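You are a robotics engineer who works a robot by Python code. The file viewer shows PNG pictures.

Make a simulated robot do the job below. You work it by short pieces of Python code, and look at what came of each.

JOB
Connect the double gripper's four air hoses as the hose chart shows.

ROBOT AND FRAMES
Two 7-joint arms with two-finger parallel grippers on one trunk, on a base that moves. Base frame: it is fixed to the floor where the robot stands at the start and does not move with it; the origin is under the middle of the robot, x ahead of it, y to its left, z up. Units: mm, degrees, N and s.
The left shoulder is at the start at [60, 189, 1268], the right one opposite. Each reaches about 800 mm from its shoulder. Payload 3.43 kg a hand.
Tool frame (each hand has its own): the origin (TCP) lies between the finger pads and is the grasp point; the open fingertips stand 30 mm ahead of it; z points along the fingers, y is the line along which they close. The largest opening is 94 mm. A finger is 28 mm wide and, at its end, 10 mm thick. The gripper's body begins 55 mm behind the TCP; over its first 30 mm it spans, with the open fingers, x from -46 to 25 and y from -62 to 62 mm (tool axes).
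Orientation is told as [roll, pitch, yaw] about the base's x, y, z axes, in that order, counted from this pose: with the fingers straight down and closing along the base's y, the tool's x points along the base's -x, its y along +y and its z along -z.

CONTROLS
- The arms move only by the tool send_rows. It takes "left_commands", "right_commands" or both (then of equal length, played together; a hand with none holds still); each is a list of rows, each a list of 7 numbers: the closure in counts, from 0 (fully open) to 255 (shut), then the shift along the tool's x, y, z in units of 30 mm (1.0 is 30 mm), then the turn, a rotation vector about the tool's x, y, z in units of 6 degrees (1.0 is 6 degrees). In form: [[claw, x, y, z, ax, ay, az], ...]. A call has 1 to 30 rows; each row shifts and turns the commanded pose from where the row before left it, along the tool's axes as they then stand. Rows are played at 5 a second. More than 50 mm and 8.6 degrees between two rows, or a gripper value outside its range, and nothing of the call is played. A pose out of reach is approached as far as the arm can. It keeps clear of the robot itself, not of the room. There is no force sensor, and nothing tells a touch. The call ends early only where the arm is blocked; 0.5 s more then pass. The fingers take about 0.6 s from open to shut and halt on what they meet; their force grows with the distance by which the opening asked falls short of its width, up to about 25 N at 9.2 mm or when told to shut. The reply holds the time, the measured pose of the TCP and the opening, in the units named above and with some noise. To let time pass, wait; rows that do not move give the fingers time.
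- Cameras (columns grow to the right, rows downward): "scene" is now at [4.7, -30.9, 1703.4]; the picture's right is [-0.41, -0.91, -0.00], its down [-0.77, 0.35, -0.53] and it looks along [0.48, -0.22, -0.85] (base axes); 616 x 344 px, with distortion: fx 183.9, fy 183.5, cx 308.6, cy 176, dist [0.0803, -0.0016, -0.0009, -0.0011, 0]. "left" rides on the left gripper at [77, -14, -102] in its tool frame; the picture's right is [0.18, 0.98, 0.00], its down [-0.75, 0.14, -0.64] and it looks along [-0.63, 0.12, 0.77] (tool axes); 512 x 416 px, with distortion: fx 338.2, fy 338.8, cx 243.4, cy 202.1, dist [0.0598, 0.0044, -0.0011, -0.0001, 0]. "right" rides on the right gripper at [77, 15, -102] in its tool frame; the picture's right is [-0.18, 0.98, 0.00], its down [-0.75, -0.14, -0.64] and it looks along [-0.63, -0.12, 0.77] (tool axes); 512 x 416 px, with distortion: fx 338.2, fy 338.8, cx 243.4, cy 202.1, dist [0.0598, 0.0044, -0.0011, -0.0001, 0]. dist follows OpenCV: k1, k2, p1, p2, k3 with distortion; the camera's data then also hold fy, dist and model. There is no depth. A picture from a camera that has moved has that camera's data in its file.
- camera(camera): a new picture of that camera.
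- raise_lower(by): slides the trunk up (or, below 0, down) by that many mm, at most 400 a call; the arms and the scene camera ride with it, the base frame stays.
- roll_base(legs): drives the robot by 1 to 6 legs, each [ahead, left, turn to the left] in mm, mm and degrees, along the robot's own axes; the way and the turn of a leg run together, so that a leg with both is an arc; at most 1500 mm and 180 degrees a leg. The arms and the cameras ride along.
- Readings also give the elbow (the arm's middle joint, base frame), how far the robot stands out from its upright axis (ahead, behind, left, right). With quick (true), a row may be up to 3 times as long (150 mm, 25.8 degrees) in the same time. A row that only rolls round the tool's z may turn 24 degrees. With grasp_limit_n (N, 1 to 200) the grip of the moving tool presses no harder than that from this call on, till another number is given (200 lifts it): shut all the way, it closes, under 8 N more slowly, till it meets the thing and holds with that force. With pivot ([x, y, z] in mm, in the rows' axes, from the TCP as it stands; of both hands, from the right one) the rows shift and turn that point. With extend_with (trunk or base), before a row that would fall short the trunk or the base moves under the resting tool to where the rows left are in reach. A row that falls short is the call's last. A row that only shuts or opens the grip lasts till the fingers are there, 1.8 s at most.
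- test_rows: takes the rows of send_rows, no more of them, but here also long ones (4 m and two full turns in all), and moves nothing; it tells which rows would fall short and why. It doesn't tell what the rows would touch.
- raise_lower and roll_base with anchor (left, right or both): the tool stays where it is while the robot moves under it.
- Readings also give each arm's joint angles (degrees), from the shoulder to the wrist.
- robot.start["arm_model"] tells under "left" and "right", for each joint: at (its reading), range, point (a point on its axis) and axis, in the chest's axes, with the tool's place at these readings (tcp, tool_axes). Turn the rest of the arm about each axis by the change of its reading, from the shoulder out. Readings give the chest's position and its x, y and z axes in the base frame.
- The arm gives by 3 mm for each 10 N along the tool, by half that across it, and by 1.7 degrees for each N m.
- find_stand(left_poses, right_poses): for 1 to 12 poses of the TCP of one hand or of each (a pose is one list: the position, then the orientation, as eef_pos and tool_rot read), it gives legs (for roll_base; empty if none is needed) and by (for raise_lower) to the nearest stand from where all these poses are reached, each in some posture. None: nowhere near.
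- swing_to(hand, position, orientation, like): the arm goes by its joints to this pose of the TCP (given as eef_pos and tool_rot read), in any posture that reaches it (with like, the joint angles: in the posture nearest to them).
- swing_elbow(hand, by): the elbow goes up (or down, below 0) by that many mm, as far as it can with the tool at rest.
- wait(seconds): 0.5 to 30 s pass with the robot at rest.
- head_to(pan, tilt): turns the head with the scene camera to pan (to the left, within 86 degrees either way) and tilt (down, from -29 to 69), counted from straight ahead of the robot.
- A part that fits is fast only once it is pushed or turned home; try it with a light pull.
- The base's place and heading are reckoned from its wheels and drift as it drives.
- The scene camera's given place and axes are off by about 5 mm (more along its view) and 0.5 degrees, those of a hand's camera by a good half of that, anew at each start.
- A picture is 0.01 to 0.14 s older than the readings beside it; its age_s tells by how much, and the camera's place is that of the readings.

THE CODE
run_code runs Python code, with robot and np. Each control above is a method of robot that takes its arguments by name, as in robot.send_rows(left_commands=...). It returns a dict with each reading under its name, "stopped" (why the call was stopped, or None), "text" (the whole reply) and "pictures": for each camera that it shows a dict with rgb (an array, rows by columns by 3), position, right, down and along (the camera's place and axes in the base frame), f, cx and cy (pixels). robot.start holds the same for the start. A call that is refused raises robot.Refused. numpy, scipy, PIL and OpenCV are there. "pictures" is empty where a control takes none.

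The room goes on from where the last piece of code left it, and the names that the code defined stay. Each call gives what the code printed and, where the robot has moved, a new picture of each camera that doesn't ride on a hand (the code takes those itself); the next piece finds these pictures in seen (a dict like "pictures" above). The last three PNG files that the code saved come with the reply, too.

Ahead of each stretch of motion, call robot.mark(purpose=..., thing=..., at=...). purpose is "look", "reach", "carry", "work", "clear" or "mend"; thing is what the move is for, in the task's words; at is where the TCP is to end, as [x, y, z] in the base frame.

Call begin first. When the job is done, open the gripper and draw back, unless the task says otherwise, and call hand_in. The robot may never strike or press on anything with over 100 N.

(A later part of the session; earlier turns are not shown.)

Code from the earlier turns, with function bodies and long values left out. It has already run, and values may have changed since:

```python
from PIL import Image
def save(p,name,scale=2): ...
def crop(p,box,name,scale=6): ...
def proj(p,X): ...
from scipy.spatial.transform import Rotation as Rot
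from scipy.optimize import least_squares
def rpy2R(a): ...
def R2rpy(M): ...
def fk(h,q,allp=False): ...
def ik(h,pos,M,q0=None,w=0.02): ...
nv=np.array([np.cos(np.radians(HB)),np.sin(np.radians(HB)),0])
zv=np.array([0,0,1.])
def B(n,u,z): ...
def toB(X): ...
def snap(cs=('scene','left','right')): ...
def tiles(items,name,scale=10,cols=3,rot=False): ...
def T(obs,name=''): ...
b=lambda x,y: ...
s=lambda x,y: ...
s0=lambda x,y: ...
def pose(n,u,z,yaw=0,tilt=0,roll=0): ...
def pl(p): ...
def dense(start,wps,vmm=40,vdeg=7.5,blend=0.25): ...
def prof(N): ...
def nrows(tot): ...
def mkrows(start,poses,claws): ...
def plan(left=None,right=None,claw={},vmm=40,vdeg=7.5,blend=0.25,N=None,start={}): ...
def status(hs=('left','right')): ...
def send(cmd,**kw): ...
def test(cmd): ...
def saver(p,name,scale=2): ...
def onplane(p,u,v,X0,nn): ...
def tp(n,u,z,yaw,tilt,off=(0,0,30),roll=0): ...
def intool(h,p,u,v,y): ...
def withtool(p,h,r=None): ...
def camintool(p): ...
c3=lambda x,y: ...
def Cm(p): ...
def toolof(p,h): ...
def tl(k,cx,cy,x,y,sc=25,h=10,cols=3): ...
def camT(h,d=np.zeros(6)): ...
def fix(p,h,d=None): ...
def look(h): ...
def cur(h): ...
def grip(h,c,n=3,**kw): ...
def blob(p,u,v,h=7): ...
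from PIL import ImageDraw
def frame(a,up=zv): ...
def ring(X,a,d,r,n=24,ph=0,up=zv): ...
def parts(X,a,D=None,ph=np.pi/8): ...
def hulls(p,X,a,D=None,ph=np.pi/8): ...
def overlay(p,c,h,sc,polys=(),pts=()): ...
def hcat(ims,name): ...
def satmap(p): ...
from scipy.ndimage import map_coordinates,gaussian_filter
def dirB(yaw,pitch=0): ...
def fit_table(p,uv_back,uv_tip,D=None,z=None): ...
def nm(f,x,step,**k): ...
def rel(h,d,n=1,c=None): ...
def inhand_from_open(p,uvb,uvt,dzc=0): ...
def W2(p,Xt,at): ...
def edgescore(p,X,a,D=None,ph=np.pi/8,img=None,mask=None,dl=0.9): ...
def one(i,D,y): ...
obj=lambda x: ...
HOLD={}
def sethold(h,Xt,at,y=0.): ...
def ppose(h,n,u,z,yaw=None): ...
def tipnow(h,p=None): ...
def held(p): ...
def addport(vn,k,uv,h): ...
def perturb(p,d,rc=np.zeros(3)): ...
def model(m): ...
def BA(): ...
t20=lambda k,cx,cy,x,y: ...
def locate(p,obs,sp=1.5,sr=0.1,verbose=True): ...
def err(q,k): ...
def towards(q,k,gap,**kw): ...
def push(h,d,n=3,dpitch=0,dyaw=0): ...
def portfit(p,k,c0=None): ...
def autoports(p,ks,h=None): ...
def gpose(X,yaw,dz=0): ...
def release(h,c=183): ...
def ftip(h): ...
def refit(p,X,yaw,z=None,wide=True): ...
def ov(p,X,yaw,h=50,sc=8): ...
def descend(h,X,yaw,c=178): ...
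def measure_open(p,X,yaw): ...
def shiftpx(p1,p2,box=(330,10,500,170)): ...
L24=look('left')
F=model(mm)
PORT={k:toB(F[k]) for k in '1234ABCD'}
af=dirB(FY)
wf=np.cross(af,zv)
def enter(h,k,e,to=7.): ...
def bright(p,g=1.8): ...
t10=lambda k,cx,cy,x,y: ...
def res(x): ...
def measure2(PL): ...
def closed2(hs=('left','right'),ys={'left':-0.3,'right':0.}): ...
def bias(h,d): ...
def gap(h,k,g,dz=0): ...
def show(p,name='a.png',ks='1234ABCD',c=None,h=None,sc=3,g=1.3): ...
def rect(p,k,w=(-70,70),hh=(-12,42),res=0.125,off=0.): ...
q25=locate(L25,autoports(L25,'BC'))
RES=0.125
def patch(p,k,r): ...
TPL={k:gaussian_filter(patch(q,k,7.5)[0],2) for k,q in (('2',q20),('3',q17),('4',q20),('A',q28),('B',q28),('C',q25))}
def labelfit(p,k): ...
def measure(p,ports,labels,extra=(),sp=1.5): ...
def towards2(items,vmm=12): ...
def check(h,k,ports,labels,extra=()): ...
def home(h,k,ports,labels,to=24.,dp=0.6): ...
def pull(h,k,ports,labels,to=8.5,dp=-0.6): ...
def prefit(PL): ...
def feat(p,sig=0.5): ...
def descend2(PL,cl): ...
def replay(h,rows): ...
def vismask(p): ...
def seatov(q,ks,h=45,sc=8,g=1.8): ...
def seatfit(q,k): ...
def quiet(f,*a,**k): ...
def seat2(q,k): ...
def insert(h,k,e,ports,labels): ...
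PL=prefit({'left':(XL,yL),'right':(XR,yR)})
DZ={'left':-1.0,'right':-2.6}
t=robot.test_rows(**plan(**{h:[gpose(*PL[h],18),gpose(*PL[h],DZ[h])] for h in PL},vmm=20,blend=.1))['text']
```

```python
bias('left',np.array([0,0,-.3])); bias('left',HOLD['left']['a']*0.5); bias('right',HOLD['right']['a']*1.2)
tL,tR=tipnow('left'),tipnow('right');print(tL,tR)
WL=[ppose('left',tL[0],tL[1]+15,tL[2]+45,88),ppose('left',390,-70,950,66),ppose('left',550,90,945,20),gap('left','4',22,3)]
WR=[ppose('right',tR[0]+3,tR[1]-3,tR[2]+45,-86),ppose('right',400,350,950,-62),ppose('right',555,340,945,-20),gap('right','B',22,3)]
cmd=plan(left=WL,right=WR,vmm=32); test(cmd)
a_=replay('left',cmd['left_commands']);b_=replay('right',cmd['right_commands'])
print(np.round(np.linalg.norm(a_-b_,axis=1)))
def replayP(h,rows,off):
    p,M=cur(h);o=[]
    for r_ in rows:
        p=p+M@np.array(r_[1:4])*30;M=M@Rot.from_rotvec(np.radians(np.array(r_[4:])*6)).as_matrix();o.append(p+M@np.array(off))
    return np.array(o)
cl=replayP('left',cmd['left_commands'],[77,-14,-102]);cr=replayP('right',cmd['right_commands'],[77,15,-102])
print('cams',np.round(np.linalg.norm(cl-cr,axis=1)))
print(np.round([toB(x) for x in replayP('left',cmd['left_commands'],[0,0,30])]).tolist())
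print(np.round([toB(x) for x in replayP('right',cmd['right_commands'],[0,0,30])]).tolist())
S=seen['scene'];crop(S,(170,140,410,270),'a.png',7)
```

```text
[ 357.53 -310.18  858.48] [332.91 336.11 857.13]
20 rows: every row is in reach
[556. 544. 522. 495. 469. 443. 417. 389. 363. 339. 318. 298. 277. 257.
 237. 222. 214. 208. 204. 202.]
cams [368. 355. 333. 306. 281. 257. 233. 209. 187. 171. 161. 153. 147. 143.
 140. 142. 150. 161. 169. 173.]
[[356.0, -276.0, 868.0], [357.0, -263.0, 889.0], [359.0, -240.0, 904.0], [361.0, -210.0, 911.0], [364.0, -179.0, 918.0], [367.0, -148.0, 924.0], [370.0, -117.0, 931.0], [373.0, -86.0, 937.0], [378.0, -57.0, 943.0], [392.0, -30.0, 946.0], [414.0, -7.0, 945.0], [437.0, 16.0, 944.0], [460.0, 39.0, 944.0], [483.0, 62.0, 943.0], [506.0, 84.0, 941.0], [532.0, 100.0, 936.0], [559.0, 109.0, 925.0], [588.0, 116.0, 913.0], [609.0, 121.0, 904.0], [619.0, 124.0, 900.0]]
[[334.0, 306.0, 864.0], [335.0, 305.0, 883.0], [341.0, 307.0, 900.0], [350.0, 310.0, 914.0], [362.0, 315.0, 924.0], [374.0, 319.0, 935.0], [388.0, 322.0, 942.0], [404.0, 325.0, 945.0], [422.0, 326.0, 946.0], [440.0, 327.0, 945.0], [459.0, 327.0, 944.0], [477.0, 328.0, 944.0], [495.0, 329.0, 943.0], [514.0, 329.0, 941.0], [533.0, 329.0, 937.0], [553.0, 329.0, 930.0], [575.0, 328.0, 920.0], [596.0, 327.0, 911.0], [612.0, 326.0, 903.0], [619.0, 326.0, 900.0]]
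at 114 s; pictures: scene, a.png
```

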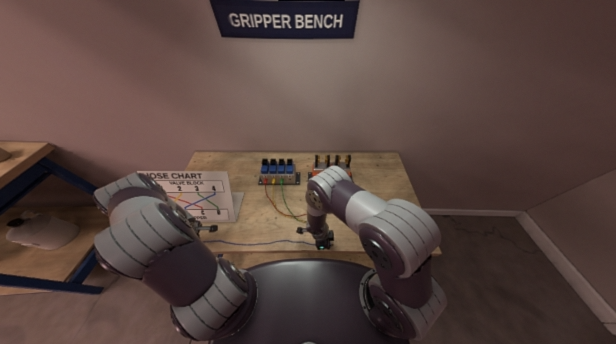

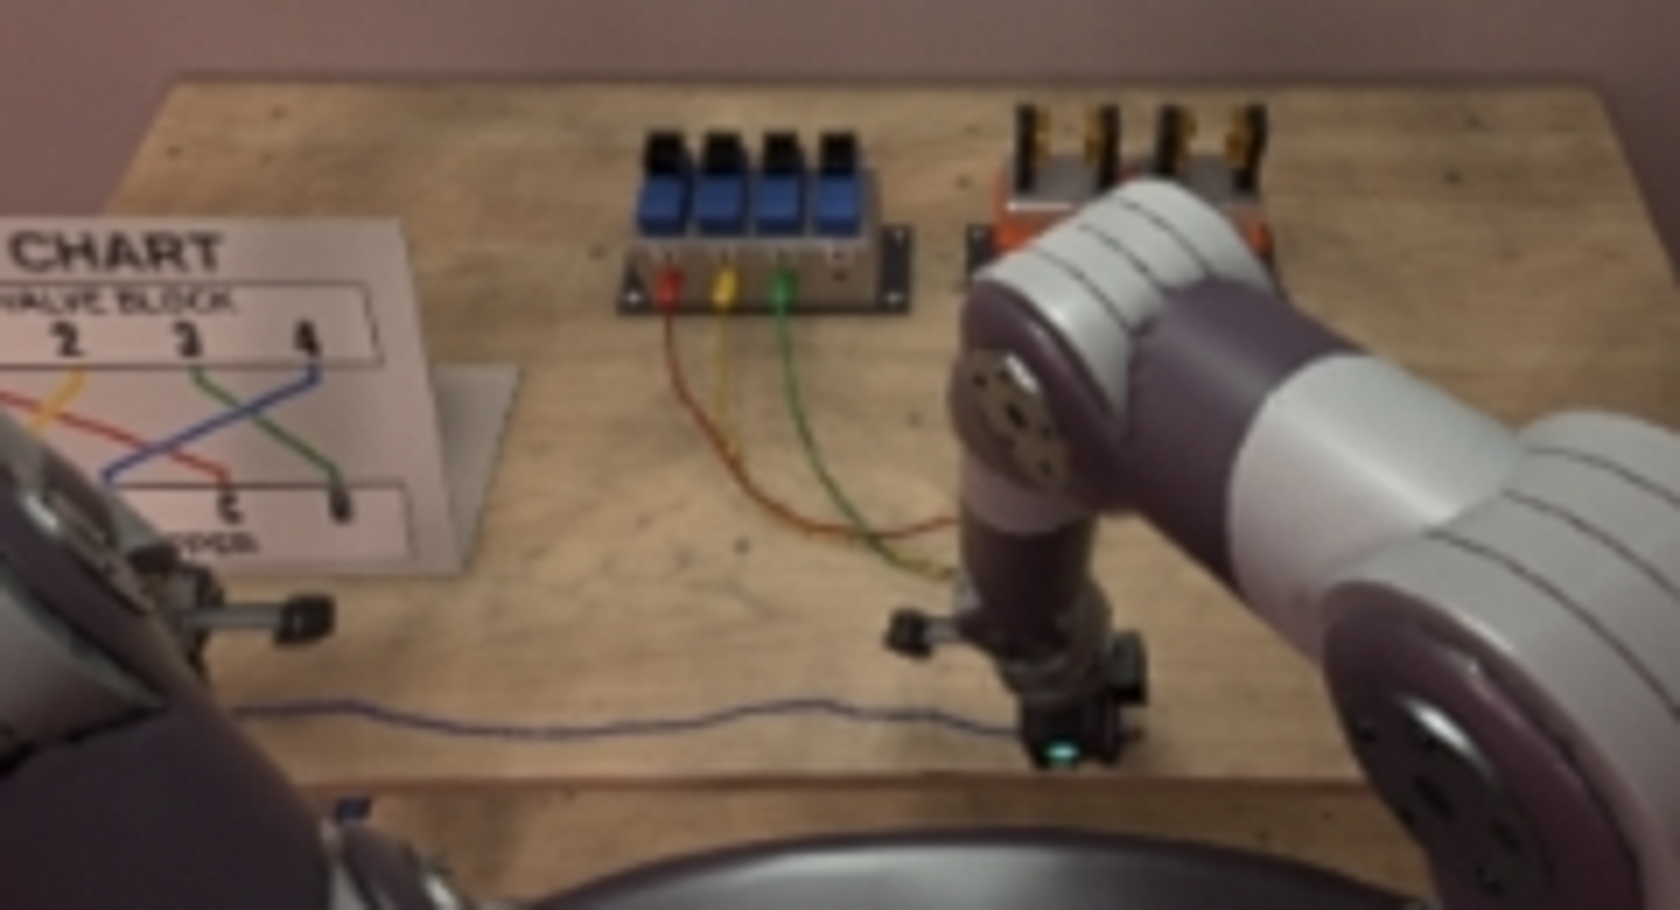

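```python
robot.mark(purpose="carry", thing="blue hose to ports 4 and B", at=[float(x) for x in gap('left','4',22,3)[0]])
send(cmd)
```

```text
left [608.41 123.16 927.78] rpy [ -0.21 -14.34  -0.71] open 12.9 q [-10.7, 72.8, -10.6, 93.9, -12.2, 9.8, 21.8]
right [612.81 325.57 925.51] rpy [ -0.19 -13.84  -0.46] open 12.7 q [-11.5, 68.2, 0.6, 85.6, -14.3, 12.3, 25.6]
t 118.7 stopped None chest [  57.79  226.3  1271.  ]
at 119 s; pictures: scene
```

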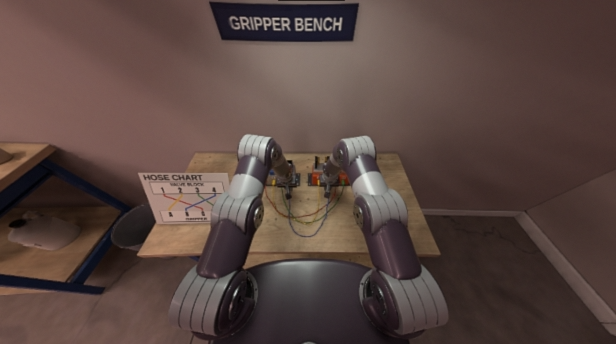

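```python
pL=look('left');pR=look('right')
save(bright(pL,1.3),'l.png',3);save(bright(pR,1.7),'r.png',3)
print(F.keys(),TPL.keys())
```

```text
dict_keys(['1', '2', '3', '4', 'A', 'B', 'C', 'D', 'vL', 'vR', 'k1', 'k2', 'k3', 'l1', 'l2', 'l3', 'l4', 'lA', 'lB', 'lC', 'lD']) dict_keys(['2', '3', '4', 'A', 'B', 'C', '1'])
at 119 s; pictures: l.png, r.png
```

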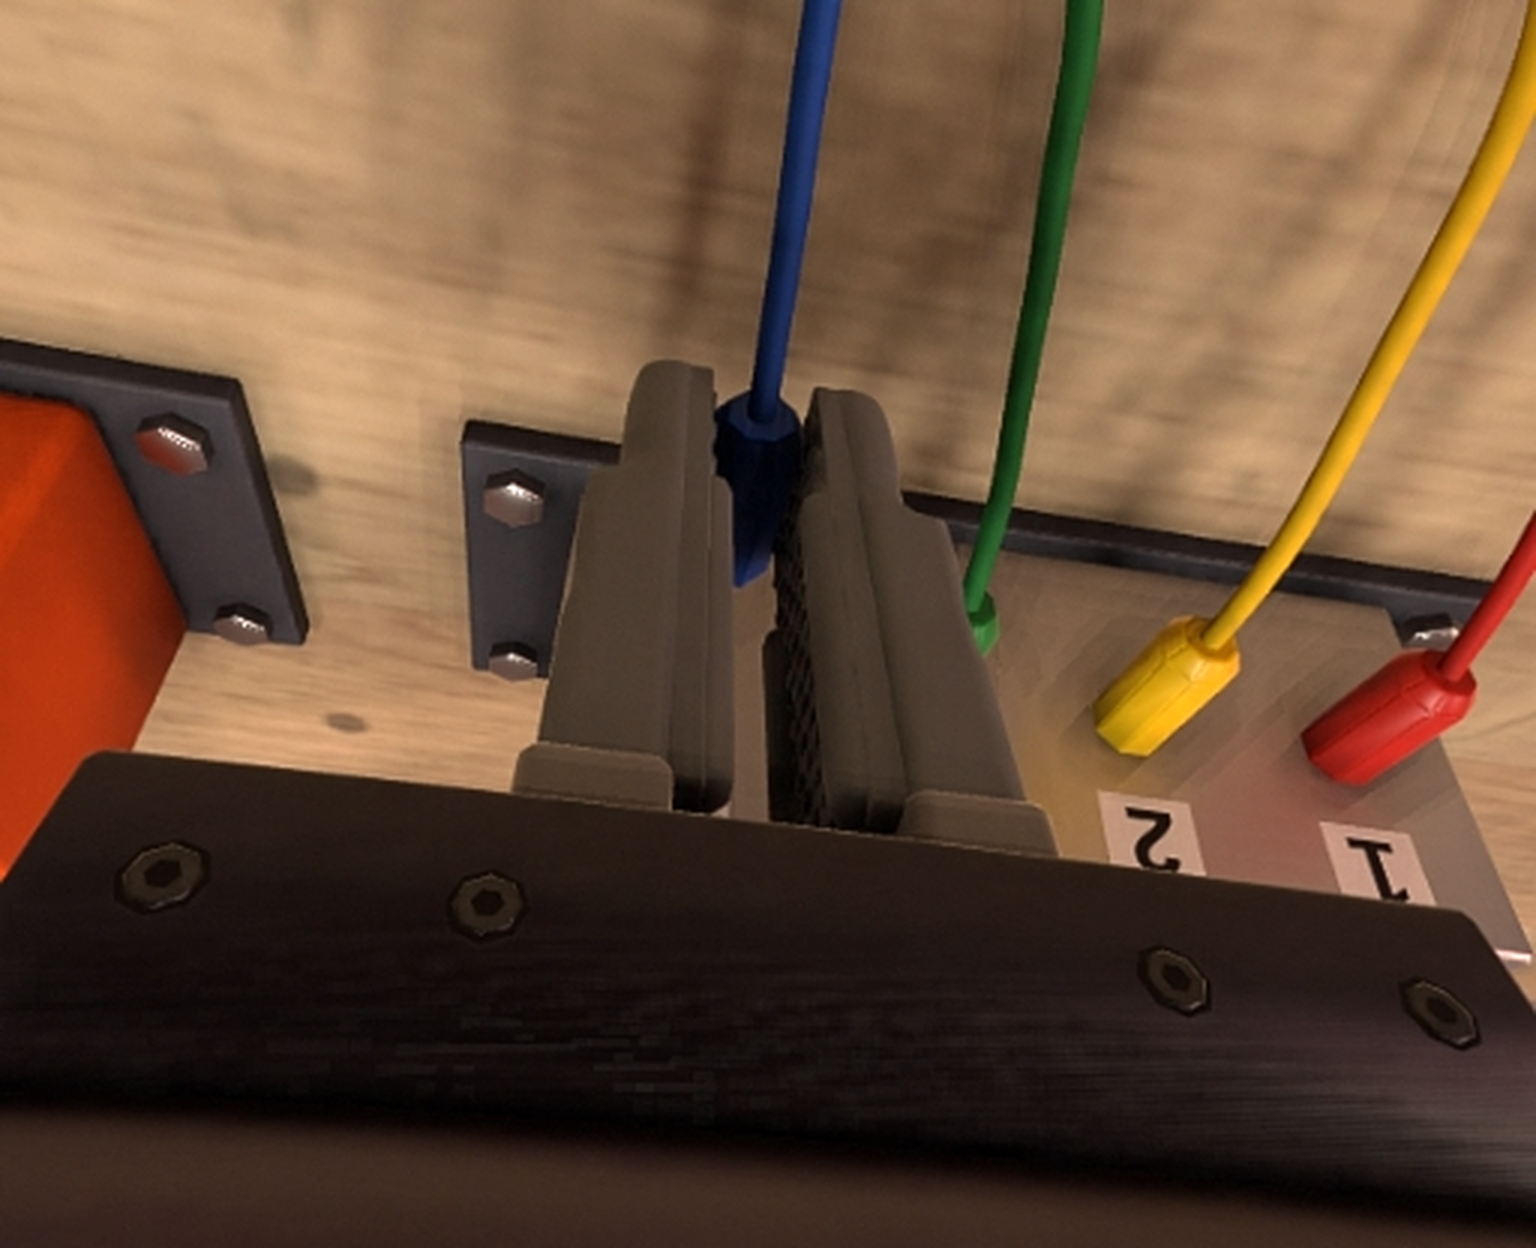

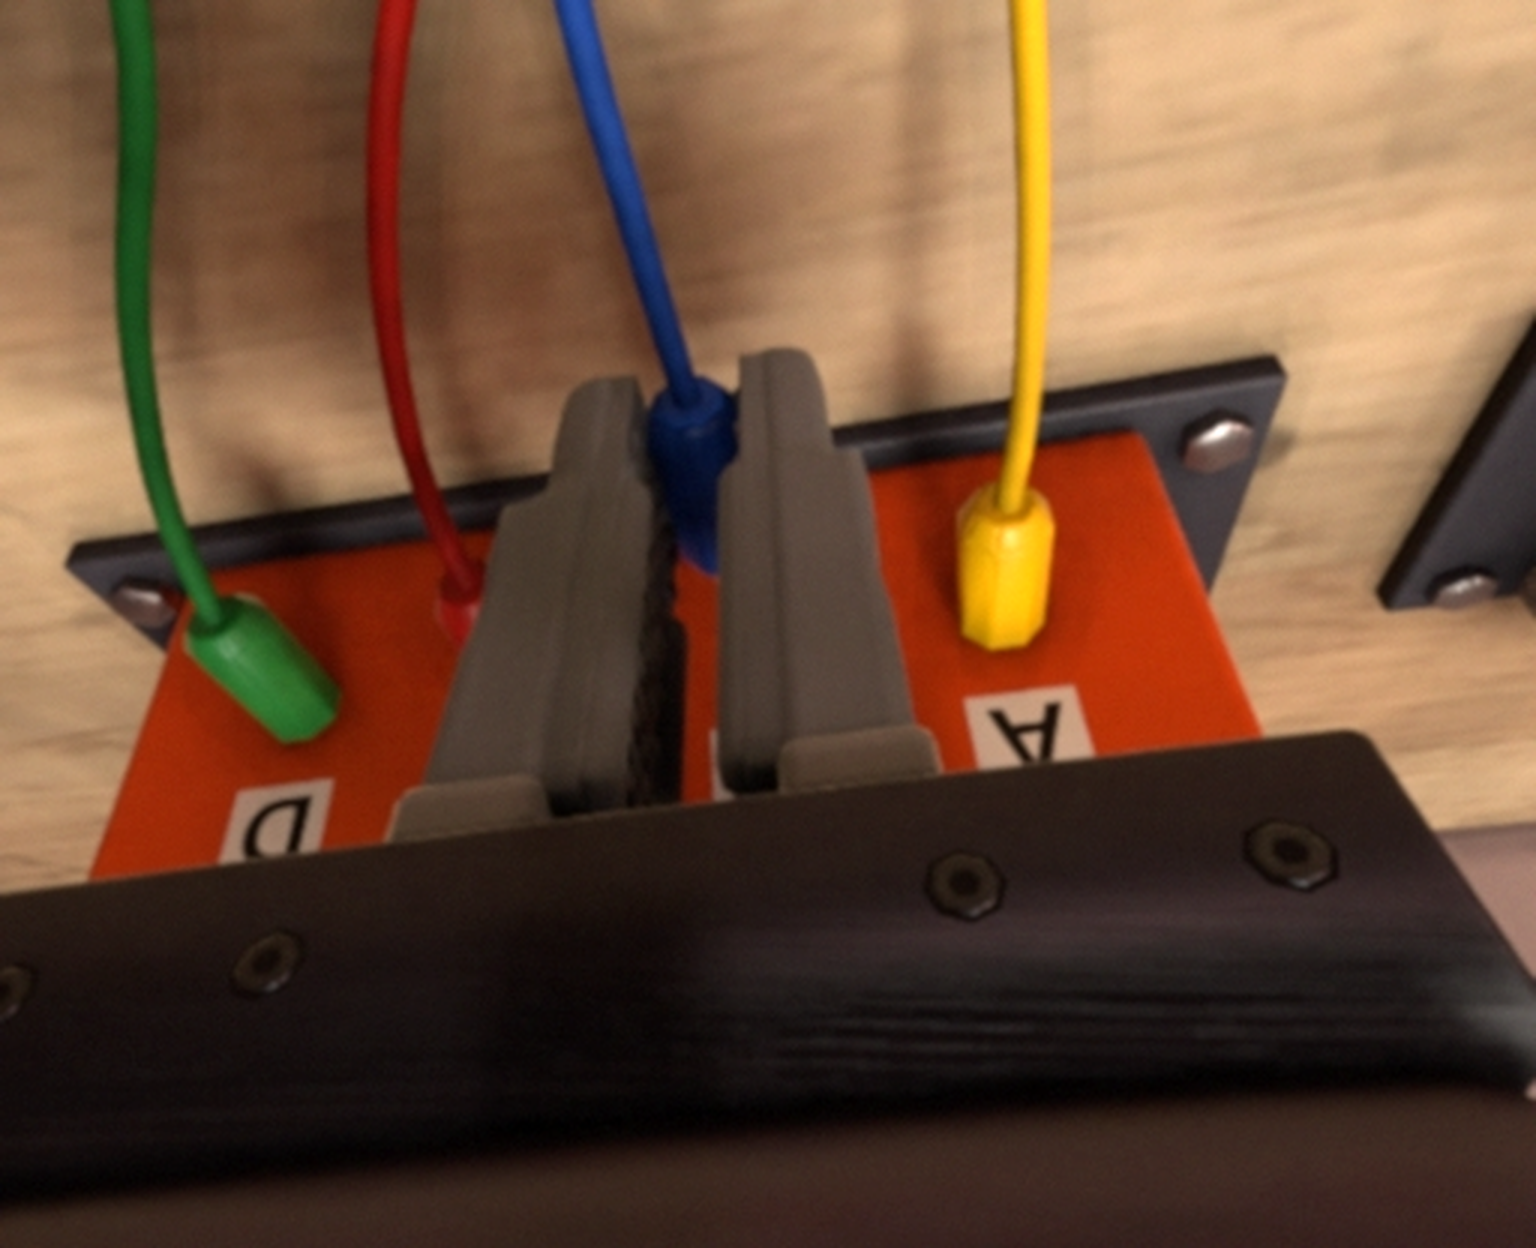

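```python
for k in '1234ABCD': print(k,np.round(F['l'+k]-F[k],2))
pics=[]
for n_,v_ in list(globals().items()):
    if isinstance(v_,dict) and 'rgb' in v_ and 'tp' in v_: pics.append((n_,v_['h'],np.round(toB(v_['tp'])).tolist()))
    elif isinstance(v_,(list,tuple)) and len(v_) and isinstance(v_[0],dict) and 'rgb' in v_[0]: pics.append((n_,len(v_)))
print(pics)
qL,eL=check('left','4','','12');qR,eR=check('right','B','','A')
print(proj(qL,F['vR'][None]))
```

```text
1 [ 0.05  0.11 24.7 ]
2 [ 0.  0. 25.]
3 [ 0.  0. 25.]
4 [ 0.  0. 25.]
A [ 0.  0. 25.]
B [ 0.  0. 25.]
C [ 0.  0. 25.]
D [ 0.  0. 25.]
[('p', 'left', [594.0, 280.0, 926.0]), ('q', 'right', [640.0, 413.0, 924.0]), ('p0', 'left', [643.0, 80.0, 924.0]), ('p1', 'left', [645.0, 81.0, 924.0]), ('L4', 'left', [735.0, -186.0, 957.0]), ('L4c', 'left', [735.0, -187.0, 956.0]), ('L5', 'left', [740.0, -189.0, 882.0]), ('L3c', 'left', [702.0, -42.0, 1128.0]), ('L6', 'left', [739.0, -189.0, 882.0]), ('L7', 'left', [697.0, -120.0, 1239.0]), ('L8', 'left', [529.0, 324.0, 896.0]), ('L9', 'left', [508.0, 198.0, 1038.0]), ('R9', 'right', [107.0, 603.0, 1221.0]), ('L1c', 'left', [324.0, 199.0, 1243.0]), ('L10', 'left', [481.0, 28.0, 935.0]), ('L11', 'left', [476.0, 23.0, 885.0]), ('L12', 'left', [476.0, 23.0, 885.0]), ('L13', 'left', [594.0, 36.0, 921.0]), ('L14', 'left', [631.0, 34.0, 927.0]), ('L15', 'left', [640.0, 35.0, 926.0]), ('L16', 'left', [645.0, 34.0, 927.0]), ('L17', 'left', [649.0, 35.0, 927.0]), ('L18', 'left', [649.0, 35.0, 927.0]), ('L19', 'left', [647.0, 36.0, 926.0]), ('L20', 'left', [646.0, 35.0, 926.0]), ('L21', 'left', [595.0, 96.0, 925.0]), ('L22', 'left', [597.0, 93.0, 884.0]), ('L23', 'left', [597.0, 93.0, 884.0]), ('L24', 'left', [594.0, 280.0, 926.0]), ('L25', 'left', [629.0, 283.0, 925.0]), ('L28', 'left',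 [644.0, 282.0, 925.0]), ('R10', 'right', [120.0, 678.0, 1222.0]), ('Rf', 'right', [231.0, 395.0, 1220.0]), ('L29', 'left', [418.0, -3.0, 925.0]), ('R11', 'right', [389.0, 568.0, 927.0]), ('Rb', 'right', [231.0, 395.0, 1220.0]), ('R11b', 'right', [389.0, 568.0, 927.0]), ('L31', 'left', [611.0, -11.0, 930.0]), ('R13', 'right', [608.0, 369.0, 929.0]), ('q17', 'left', [649.0, 36.0, 927.0]), ('q25', 'left', [630.0, 283.0, 925.0]), ('q20', 'left', [646.0, 36.0, 926.0]), ('q28', 'left', [645.0, 282.0, 925.0]), ('qL', 'left', [649.0, 80.0, 925.0]), ('qR', 'right', [644.0, 414.0, 925.0]), ('Lrel', 'left', [643.0, -5.0, 927.0]), ('Rrel', 'right', [644.0, 370.0, 925.0]), ('qrel', 'left', [643.0, -6.0, 927.0]), ('qa', 'left', [650.0, 80.0, 926.0]), ('Lrel2', 'left', [644.0, 79.0, 924.0]), ('ref2', 'left', [646.0, 36.0, 926.0]), ('ref1', 'left', [643.0, -6.0, 927.0]), ('q0', 'left', [643.0, 79.0, 925.0]), ('q1', 'left', [644.0, 79.0, 926.0]), ('Lrel3', 'left', [643.0, 79.0, 923.0]), ('Rrel2', 'right', [639.0, 413.0, 923.0]), ('po', 'right', [390.0, 377.0, 882.0]), ('pL', 'left', [608.0, 123.0, 928.0]), ('pR', 'right', [613.0, 326.0, 926.0])]
  label 1 [459.38 289.74] 0.952 0.75
  label 2 [383.78 279.97] 0.979 0.77
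cam shift [-0.27  0.07  1.11] [-0.   -0.02  0.02] res [ 0.37 -0.29 -0.38  0.35]
tip rel. port 4 [-25.84   0.01   3.24] yaw -0.29 pitch 0.44
  label A [343.02 245.36] 0.97 0.74
cam shift [ 0.59 -0.53  1.31] [-0.   -0.03  0.01] res [0.06 0.11]
tip rel. port B [-20.27  -0.39   0.81] yaw -0.05 pitch -0.06
[[155.74 140.69]]
at 119 s; pictures: l.png, r.png
```

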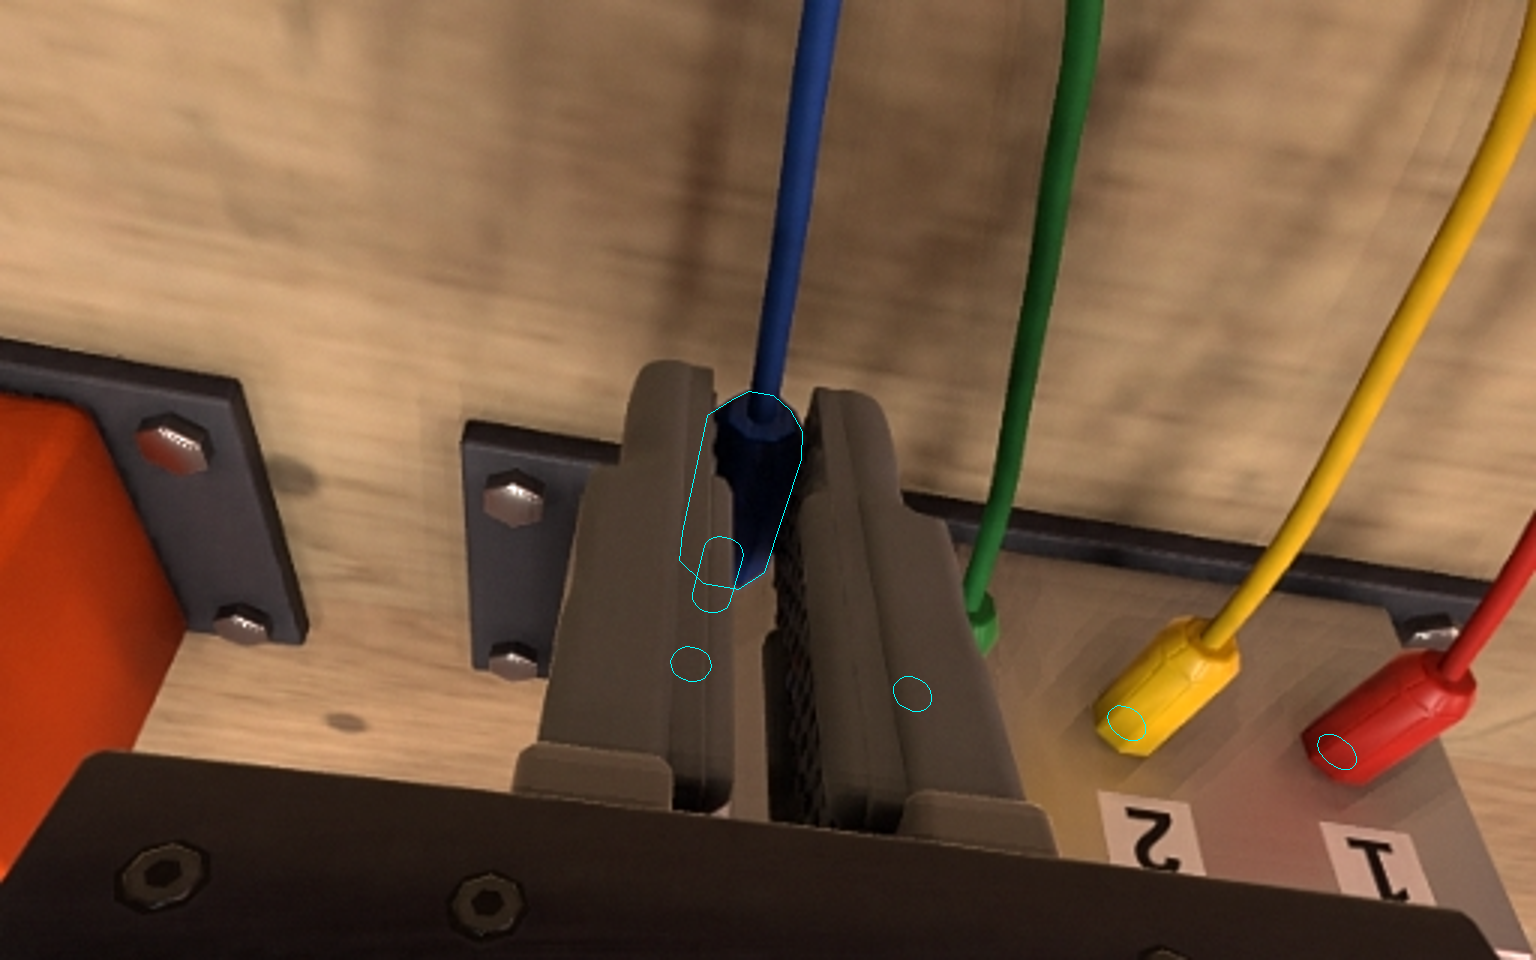

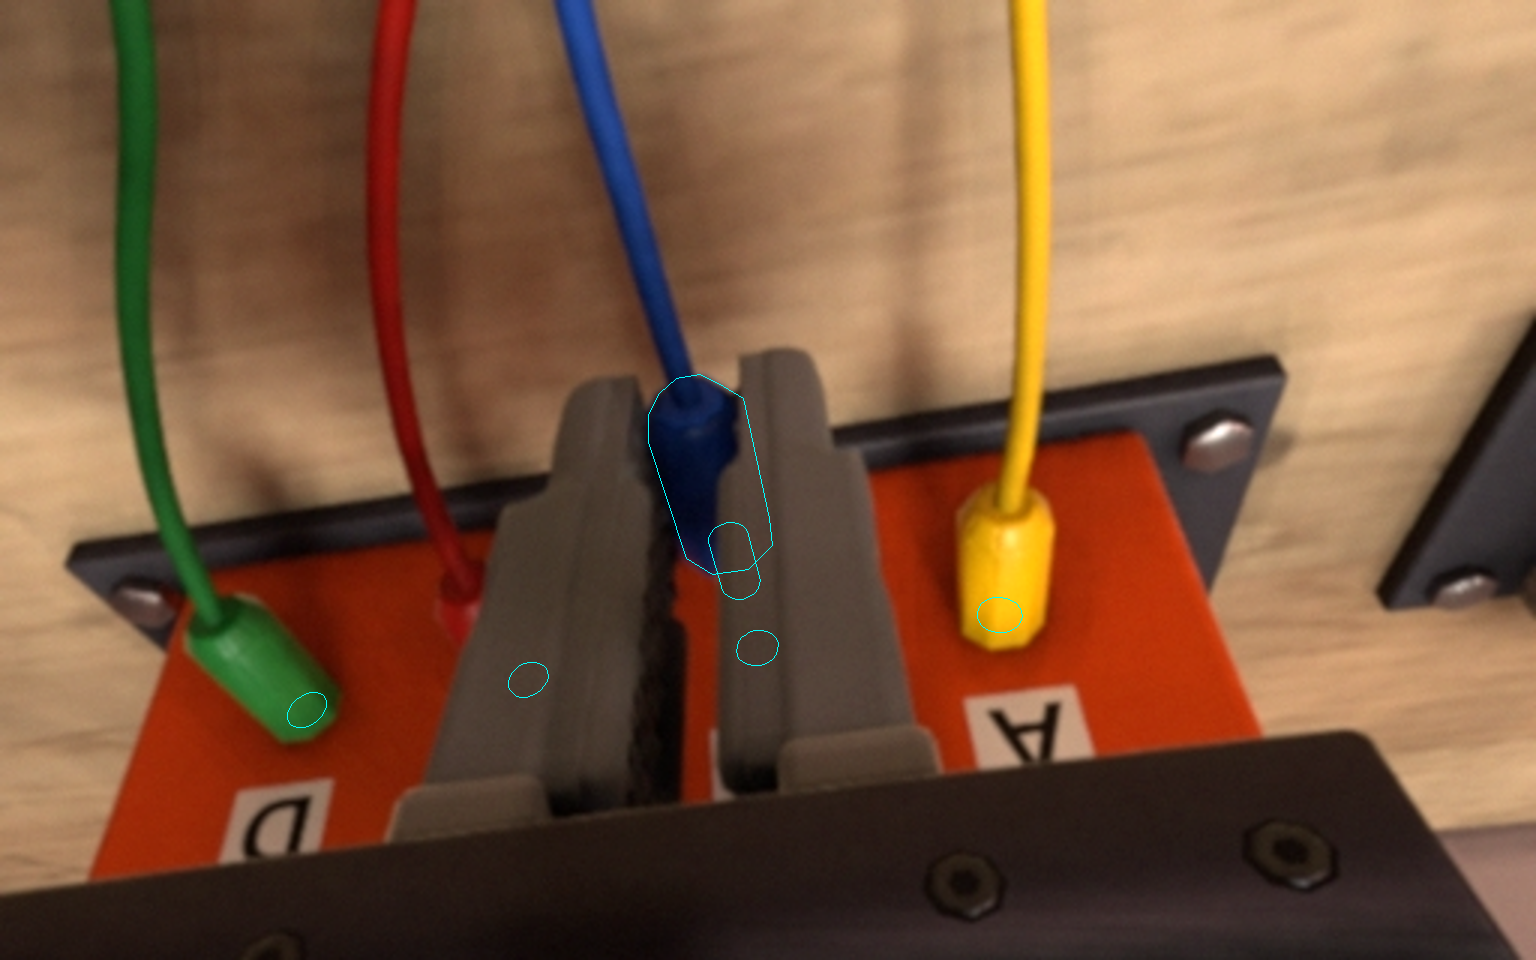

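```python
def pim(g): 
    g=(g-g.min())/(g.max()-g.min()+1e-9)*255;im=Image.fromarray(g.astype(np.uint8)).convert('RGB').resize((g.shape[1]*3,g.shape[0]*3),Image.BICUBIC)
    d=ImageDraw.Draw(im);W=im.size[0];d.line([(W/2,0),(W/2,W)],fill=(0,255,0));d.line([(0,W/2),(W,W/2)],fill=(0,255,0));return im
print(RES)
try:
    q24=measure(L24,'BCD','BC')
except Exception as e: print(e)
ims=[pim(patch(x,k,14)[0]) for x,k in ((qR,'A'),(qR,'D'),(q24,'C'),(q24,'D'),(q25,'C'),(q25,'D'))]
print(ims[0].size)
W=ims[0].size[0];o=Image.new('RGB',(W*3,W*2))
for i,im in enumerate(ims):o.paste(im,((i%3)*W,(i//3)*W))
o.thumbnail((1800,1800));o.save('a.png')
show(q24,'l.png')
```

```text
0.125
  port B [148.27 225.46] 1.095 80.3
  port C [ 67.7  215.01] 1.116 74.4
  port D [ -6.94 213.53] 0.994 28.2
  label B [139.26 263.23] 0.797 0.35
  label C [ 50.73 253.11] 0.587 0.35
cam shift [-13.41  -6.68   8.77] [ 0.94 -0.41 -1.27] res [ -9.64   0.96  21.13  15.98 -10.72 -16.23]
(675, 675)
at 119 s; pictures: a.png, l.png
```

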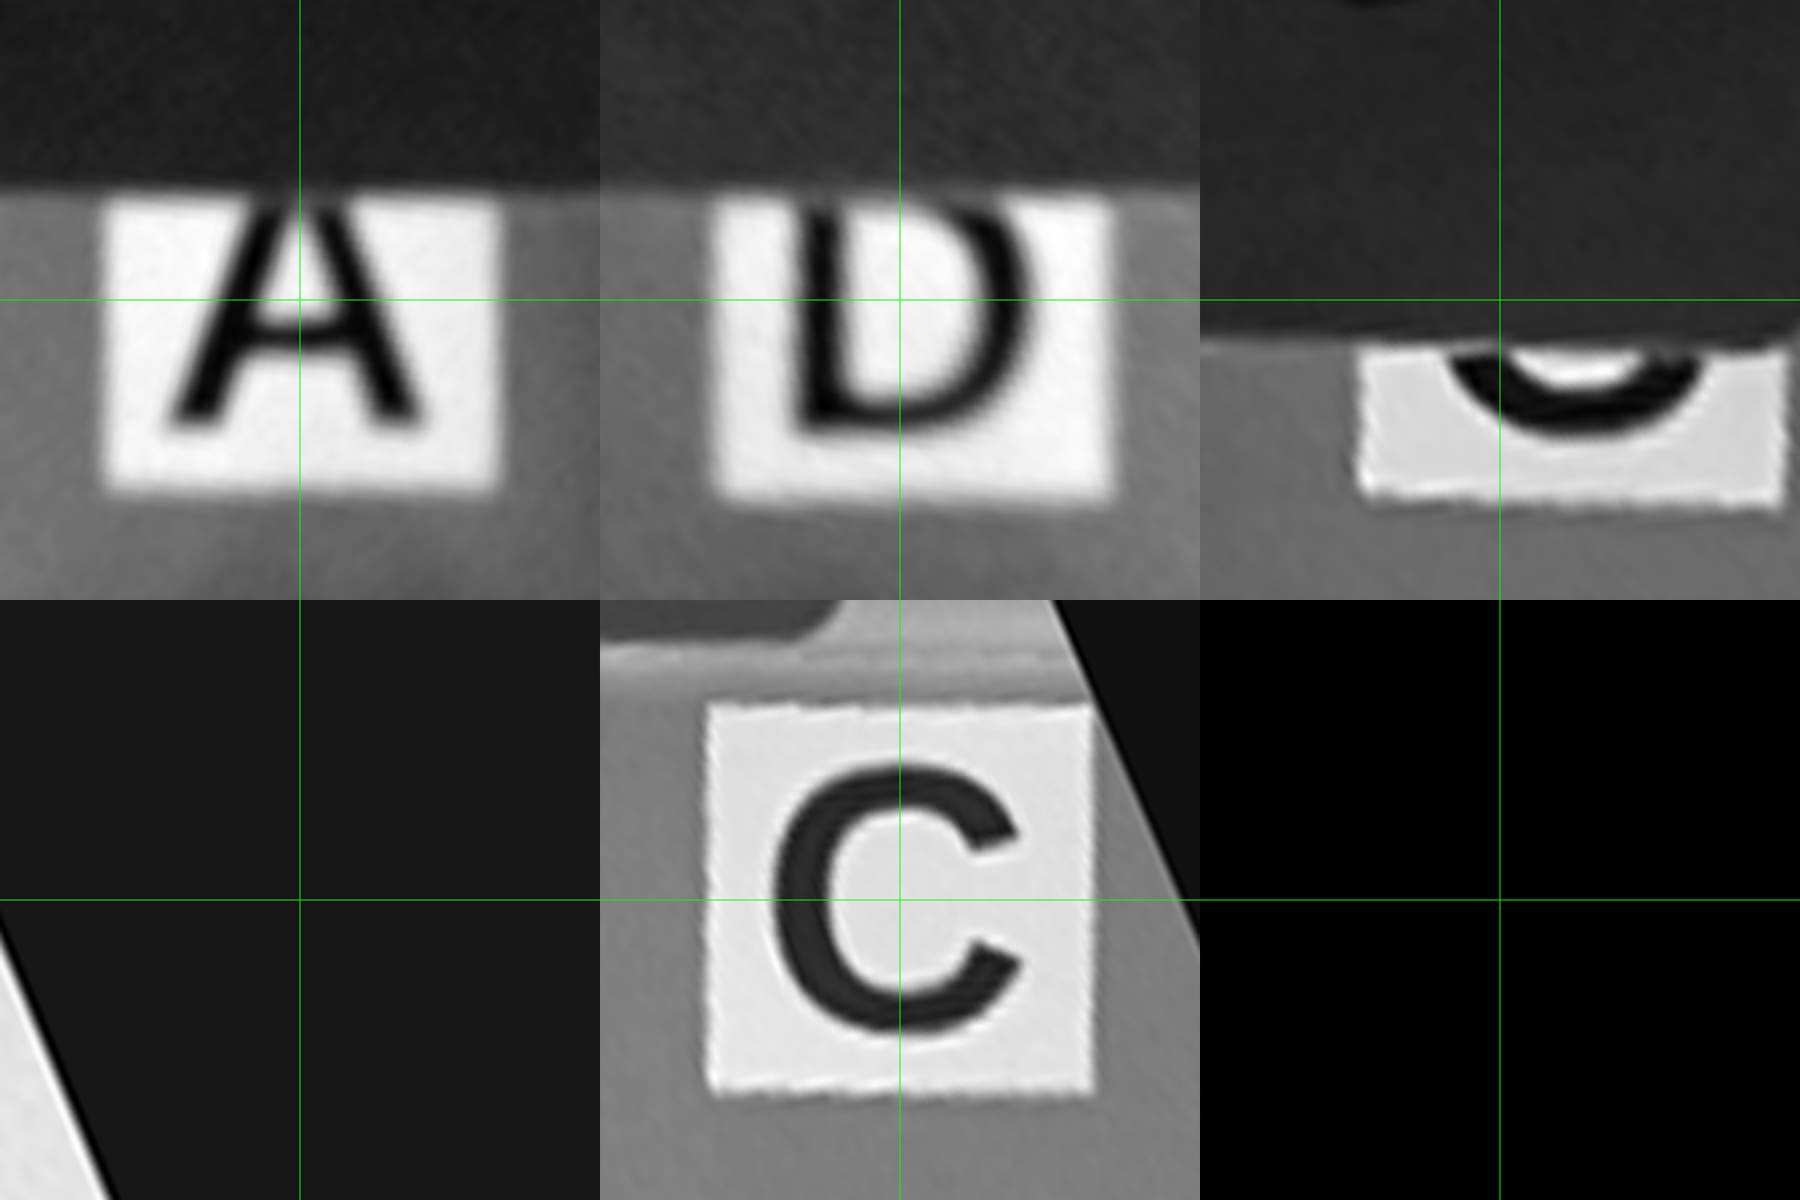

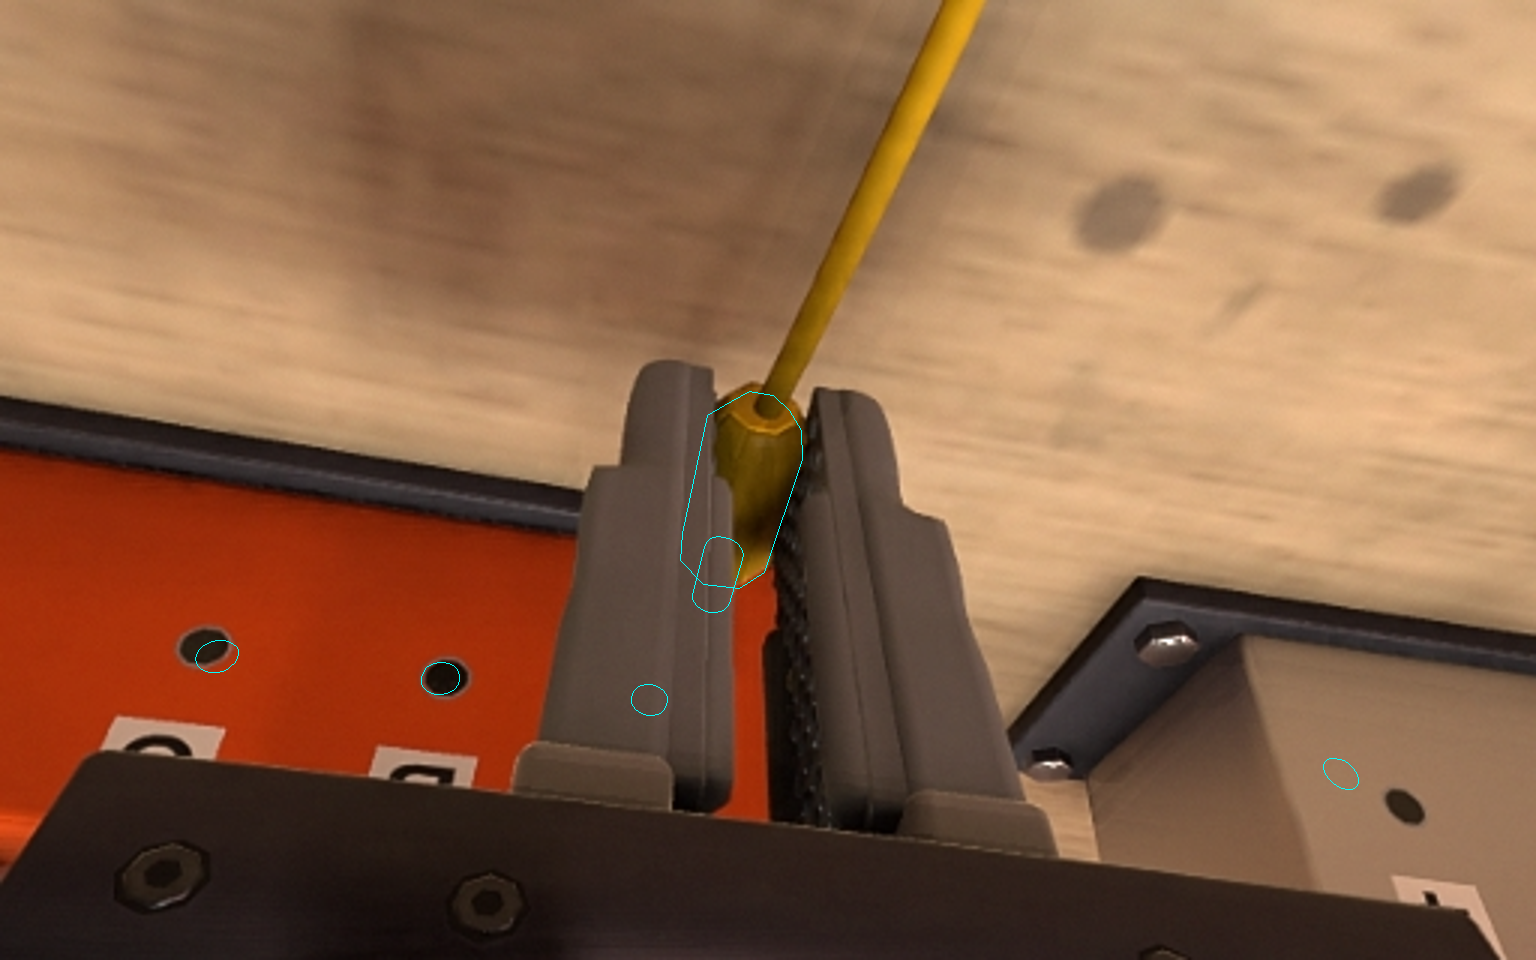

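```python
def squarefit(q,k):
    g,m=patch(q,k,14);n=g.shape[0];c=(n-1)/2;g=gaussian_filter(g,2.0)
    def edge(prof,lo,hi,sg):
        d=sg*np.gradient(prof);i0,i1=int(c+lo/RES),int(c+hi/RES);i=i0+np.argmax(d[i0:i1]);w=np.clip(d[i-8:i+9]-0.3*d[i],0,None);return (np.sum(w*np.arange(i-8,i+9))/w.sum()-c)*RES
    rows=slice(int(c+0/RES),int(c+6/RES));cols=slice(int(c-6/RES),int(c+6/RES))
    pr=g[rows].mean(0);pc=g[:,cols].mean(1)
    return edge(pr,-11.5,-7.2,1),edge(pr,7.2,11.5,-1),edge(pc,7.4,11.5,-1)
for x,k in ((qR,'A'),(qR,'D'),(qL,'1'),(qL,'2'),(q25,'C'),(q25,'B')):
    l_,r_,b_=squarefit(x,k);print(k,round((l_+r_)/2,2),round(r_-l_,2),round(b_,2))
hcat([overlay(bright(qL,1.6),proj(qL,F['vR'][None])[0],20,20,[],[proj(qL,F['vR'][None])[0]]),overlay(bright(q25,1.6),proj(q25,F['vR'][None])[0],20,20,[],[proj(q25,F['vR'][None])[0]])],'a.png')
print(toB(F['vR']))
```

```text
A 0.12 18.38 8.9
D 0.59 18.49 9.34
1 0.24 17.95 8.44
2 -0.03 18.08 8.95
C -0.01 18.1 9.04
B 0.0 18.05 8.92
[666.86 175.6  851.17]
at 119 s; pictures: a.png
```

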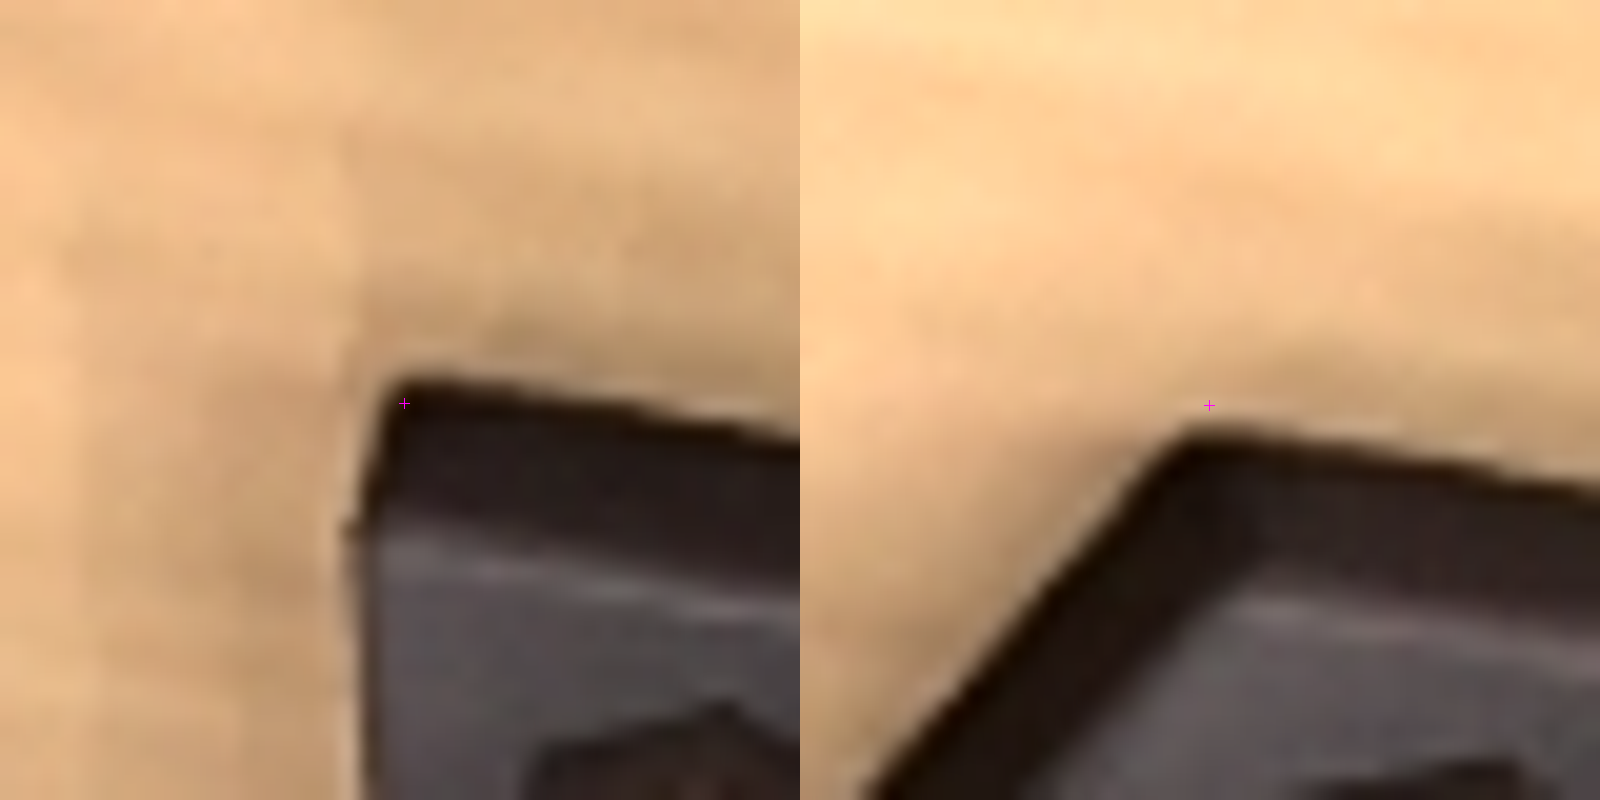

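```python
def cornerfit(q,H=6.):
    V=F['vR'];g=np.asarray(q['rgb']).astype(float)@[.3,.59,.11]
    left=(q['position']-V)@wf<0
    segs=[(V-wf*22,V-wf*1.5)]+([(V+zv*H+af*2,V+zv*H+af*30),(V+zv*1,V+zv*(H-1))] if left else [(V+af*2,V+af*30)])
    Q=[];Nn=[]
    for a_,b_ in segs:
        n=max(int(np.linalg.norm(a_-b_)*2),4);P_=proj(q,np.linspace(a_,b_,n));e=P_[-1]-P_[0];e/=np.linalg.norm(e);Q.append(P_);Nn.append(np.tile([e[1],-e[0]],(n,1)))
    Q=np.vstack(Q);Nn=np.vstack(Nn)
    def sc(x):
        A=Q+x+.8*Nn;B_=Q+x-.8*Nn
        return -np.mean(np.abs(map_coordinates(g,[A[:,1],A[:,0]],order=3,prefilter=False)-map_coordinates(g,[B_[:,1],B_[:,0]],order=3,prefilter=False)))
    best=min((sc(np.array([i,j])),i,j) for i in np.arange(-3,3.1,.75) for j in np.arange(-3,3.1,.75));x=nm(sc,best[1:],[.4,.4])
    return proj(q,V[None])[0]+x,x,-sc(x)
OB=[]
for nme in ('qa','q0','q1','q25','q28','q17','q20','qL'):
    q_=globals()[nme]
    uv=proj(q_,F['vR'][None])[0]
    if uv[0]<8 or uv[0]>504: print(nme,'outside',uv);continue
    c,x,s_=cornerfit(q_);print(nme,np.round(c,2),np.round(x,2),round(s_,1))
    if nme!='qL' and s_>15:OB.append((q_,c))
s_=least_squares(lambda d:np.r_[np.concatenate([proj(q_,(F['vR']+d)[None])[0]-c for q_,c in OB])/.3,d/1.0],np.zeros(3));print(s_.x,np.round(s_.fun*.3,2))
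```

```text
qa [60.33 74.31] [-1.38 -0.72] 44.1
q0 [62.   83.55] [-1.38 -0.49] 44.4
q1 [63.5 85.4] [-1.84 -1.02] 43.3
q25 [411.88 159.6 ] [-1.12  0.82] 56.7
q28 [425.38 142.14] [-1.85  1.6 ] 53.4
q17 outside [-36.58  54.83]
q20 outside [-32.48  61.86]
qL [154.71 138.96] [-1.04 -1.73] 50.2
[-0.23 -0.75  0.11] [-0.33  0.65 -0.28  0.43  0.19  0.97 -0.11 -0.79  0.55 -1.56 -0.07 -0.22
  0.03]
at 119 s; pictures: none, as the robot has not moved
```

```python
ws=[.3,.3,.3,1.0,1.0]
s_=least_squares(lambda d:np.r_[np.concatenate([(proj(q_,(F['vR']+d)[None])[0]-c)/w for (q_,c),w in zip(OB,ws)]),d/1.0],np.zeros(3));print(s_.x)
F['vR']=F['vR']+s_.x
_labelfit0=labelfit
def labelfit(p,k):
    if k=='D':
        l_,r_,b_=squarefit(p,k);ok=17.3<r_-l_<19.2
        return proj(p,(F['lD']+((l_+r_)/2-0.08)*wf-(b_-8.98)*zv)[None])[0],(0.95 if ok else 0.),0.9
    if k=='R':
        c,x,s=cornerfit(p);return c,(0.95 if s>20 else 0.),0.7
    return _labelfit0(p,k)
F['lR']=F['vR']
qL,eL=check('left','4','','12R');qR,eR=check('right','B','','AD')
qL,eL=check('left','4','','12R');qR,eR=check('right','B','','AD')
```

```text
[-0.42 -0.62 -0.09]
  label 1 [459.41 289.77] 0.951 0.75
  label 2 [383.78 279.98] 0.979 0.78
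  label R [154.71 138.9 ] 0.95 0.7
Traceback (most recent call last):
  File "code69", line 6, in check
    p=look(h);q=measure(p,ports,labels,extra);e,a=err(q,k);show(q,h[0]+'.png',g=1.3 if h=='left' else 1.7);return q,e
                ~~~~~~~^^^^^^^^^^^^^^^^^^^^^^
  File "code68", line 37, in measure
    q=locate(p,obs,sp=sp,sr=0.12,verbose=it==1)
  File "code40", line 10, in locate
    if verbose:print('cam shift',toB(s_.x[:3]),s_.x[3:],'res',s_.fun[6:])
                                 ~~~^^^^^^^^^^
  File "code4", line 27, in toB
    def toB(X): X=np.array(X);return np.array([X@nv,X@uv,X[2]])
                                                    ~^~~
ValueError: matmul: Input operand 1 has a mismatch in its core dimension 0, with gufunc signature (n?,k),(k,m?)->(n?,m?) (size 2 is different from 3)
at 119 s; pictures: none, as the robot has not moved
```

```python
uv=np.cross(nv,zv);print(nv,uv,wf,af,np.round(toB(F['4']),1),PORT['4'],np.round(toB(F['B']),1),PORT['B'])
import types,dis
mine={'a_','b_','cl','cr','S','pics','n_','v_','W','o','ims','x','k','l_','r_','c','s_','q_','nme','ws','fn','i','im','OB','pL','pR','pim','q24','uv','e','best'}
def gl(co):
    s={i.argval for i in dis.get_instructions(co) if i.opname in('LOAD_GLOBAL','LOAD_NAME')}
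    for c_ in co.co_consts:
        if isinstance(c_,types.CodeType): s|=gl(c_)
    return s
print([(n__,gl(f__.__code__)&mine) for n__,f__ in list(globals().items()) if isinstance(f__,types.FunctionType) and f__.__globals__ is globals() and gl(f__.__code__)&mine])
qL,eL=check('left','4','','12R');qR,eR=check('right','B','','AD')
qL,eL=check('left','4','','12R');qR,eR=check('right','B','','AD')
```

```text
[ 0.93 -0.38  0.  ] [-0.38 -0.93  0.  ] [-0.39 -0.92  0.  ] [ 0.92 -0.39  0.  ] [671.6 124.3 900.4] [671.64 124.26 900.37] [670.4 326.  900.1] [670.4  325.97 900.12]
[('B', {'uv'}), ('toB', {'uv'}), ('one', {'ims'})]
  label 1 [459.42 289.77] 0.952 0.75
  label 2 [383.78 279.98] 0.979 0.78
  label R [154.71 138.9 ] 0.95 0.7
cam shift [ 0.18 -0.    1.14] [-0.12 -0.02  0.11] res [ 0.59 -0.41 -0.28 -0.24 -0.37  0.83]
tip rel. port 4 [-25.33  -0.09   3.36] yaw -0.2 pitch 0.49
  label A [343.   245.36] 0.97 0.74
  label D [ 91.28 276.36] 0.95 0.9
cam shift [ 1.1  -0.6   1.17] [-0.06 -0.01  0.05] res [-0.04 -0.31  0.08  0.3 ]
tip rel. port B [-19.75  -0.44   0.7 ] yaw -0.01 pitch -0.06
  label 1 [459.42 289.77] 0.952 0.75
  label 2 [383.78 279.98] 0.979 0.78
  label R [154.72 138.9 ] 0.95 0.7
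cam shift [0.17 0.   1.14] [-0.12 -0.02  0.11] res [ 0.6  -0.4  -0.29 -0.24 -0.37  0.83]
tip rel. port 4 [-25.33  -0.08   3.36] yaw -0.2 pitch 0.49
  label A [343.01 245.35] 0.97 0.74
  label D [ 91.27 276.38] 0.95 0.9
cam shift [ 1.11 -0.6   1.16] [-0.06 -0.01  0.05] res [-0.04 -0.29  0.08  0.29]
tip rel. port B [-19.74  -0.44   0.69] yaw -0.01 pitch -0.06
at 119 s; pictures: l.png, r.png
```

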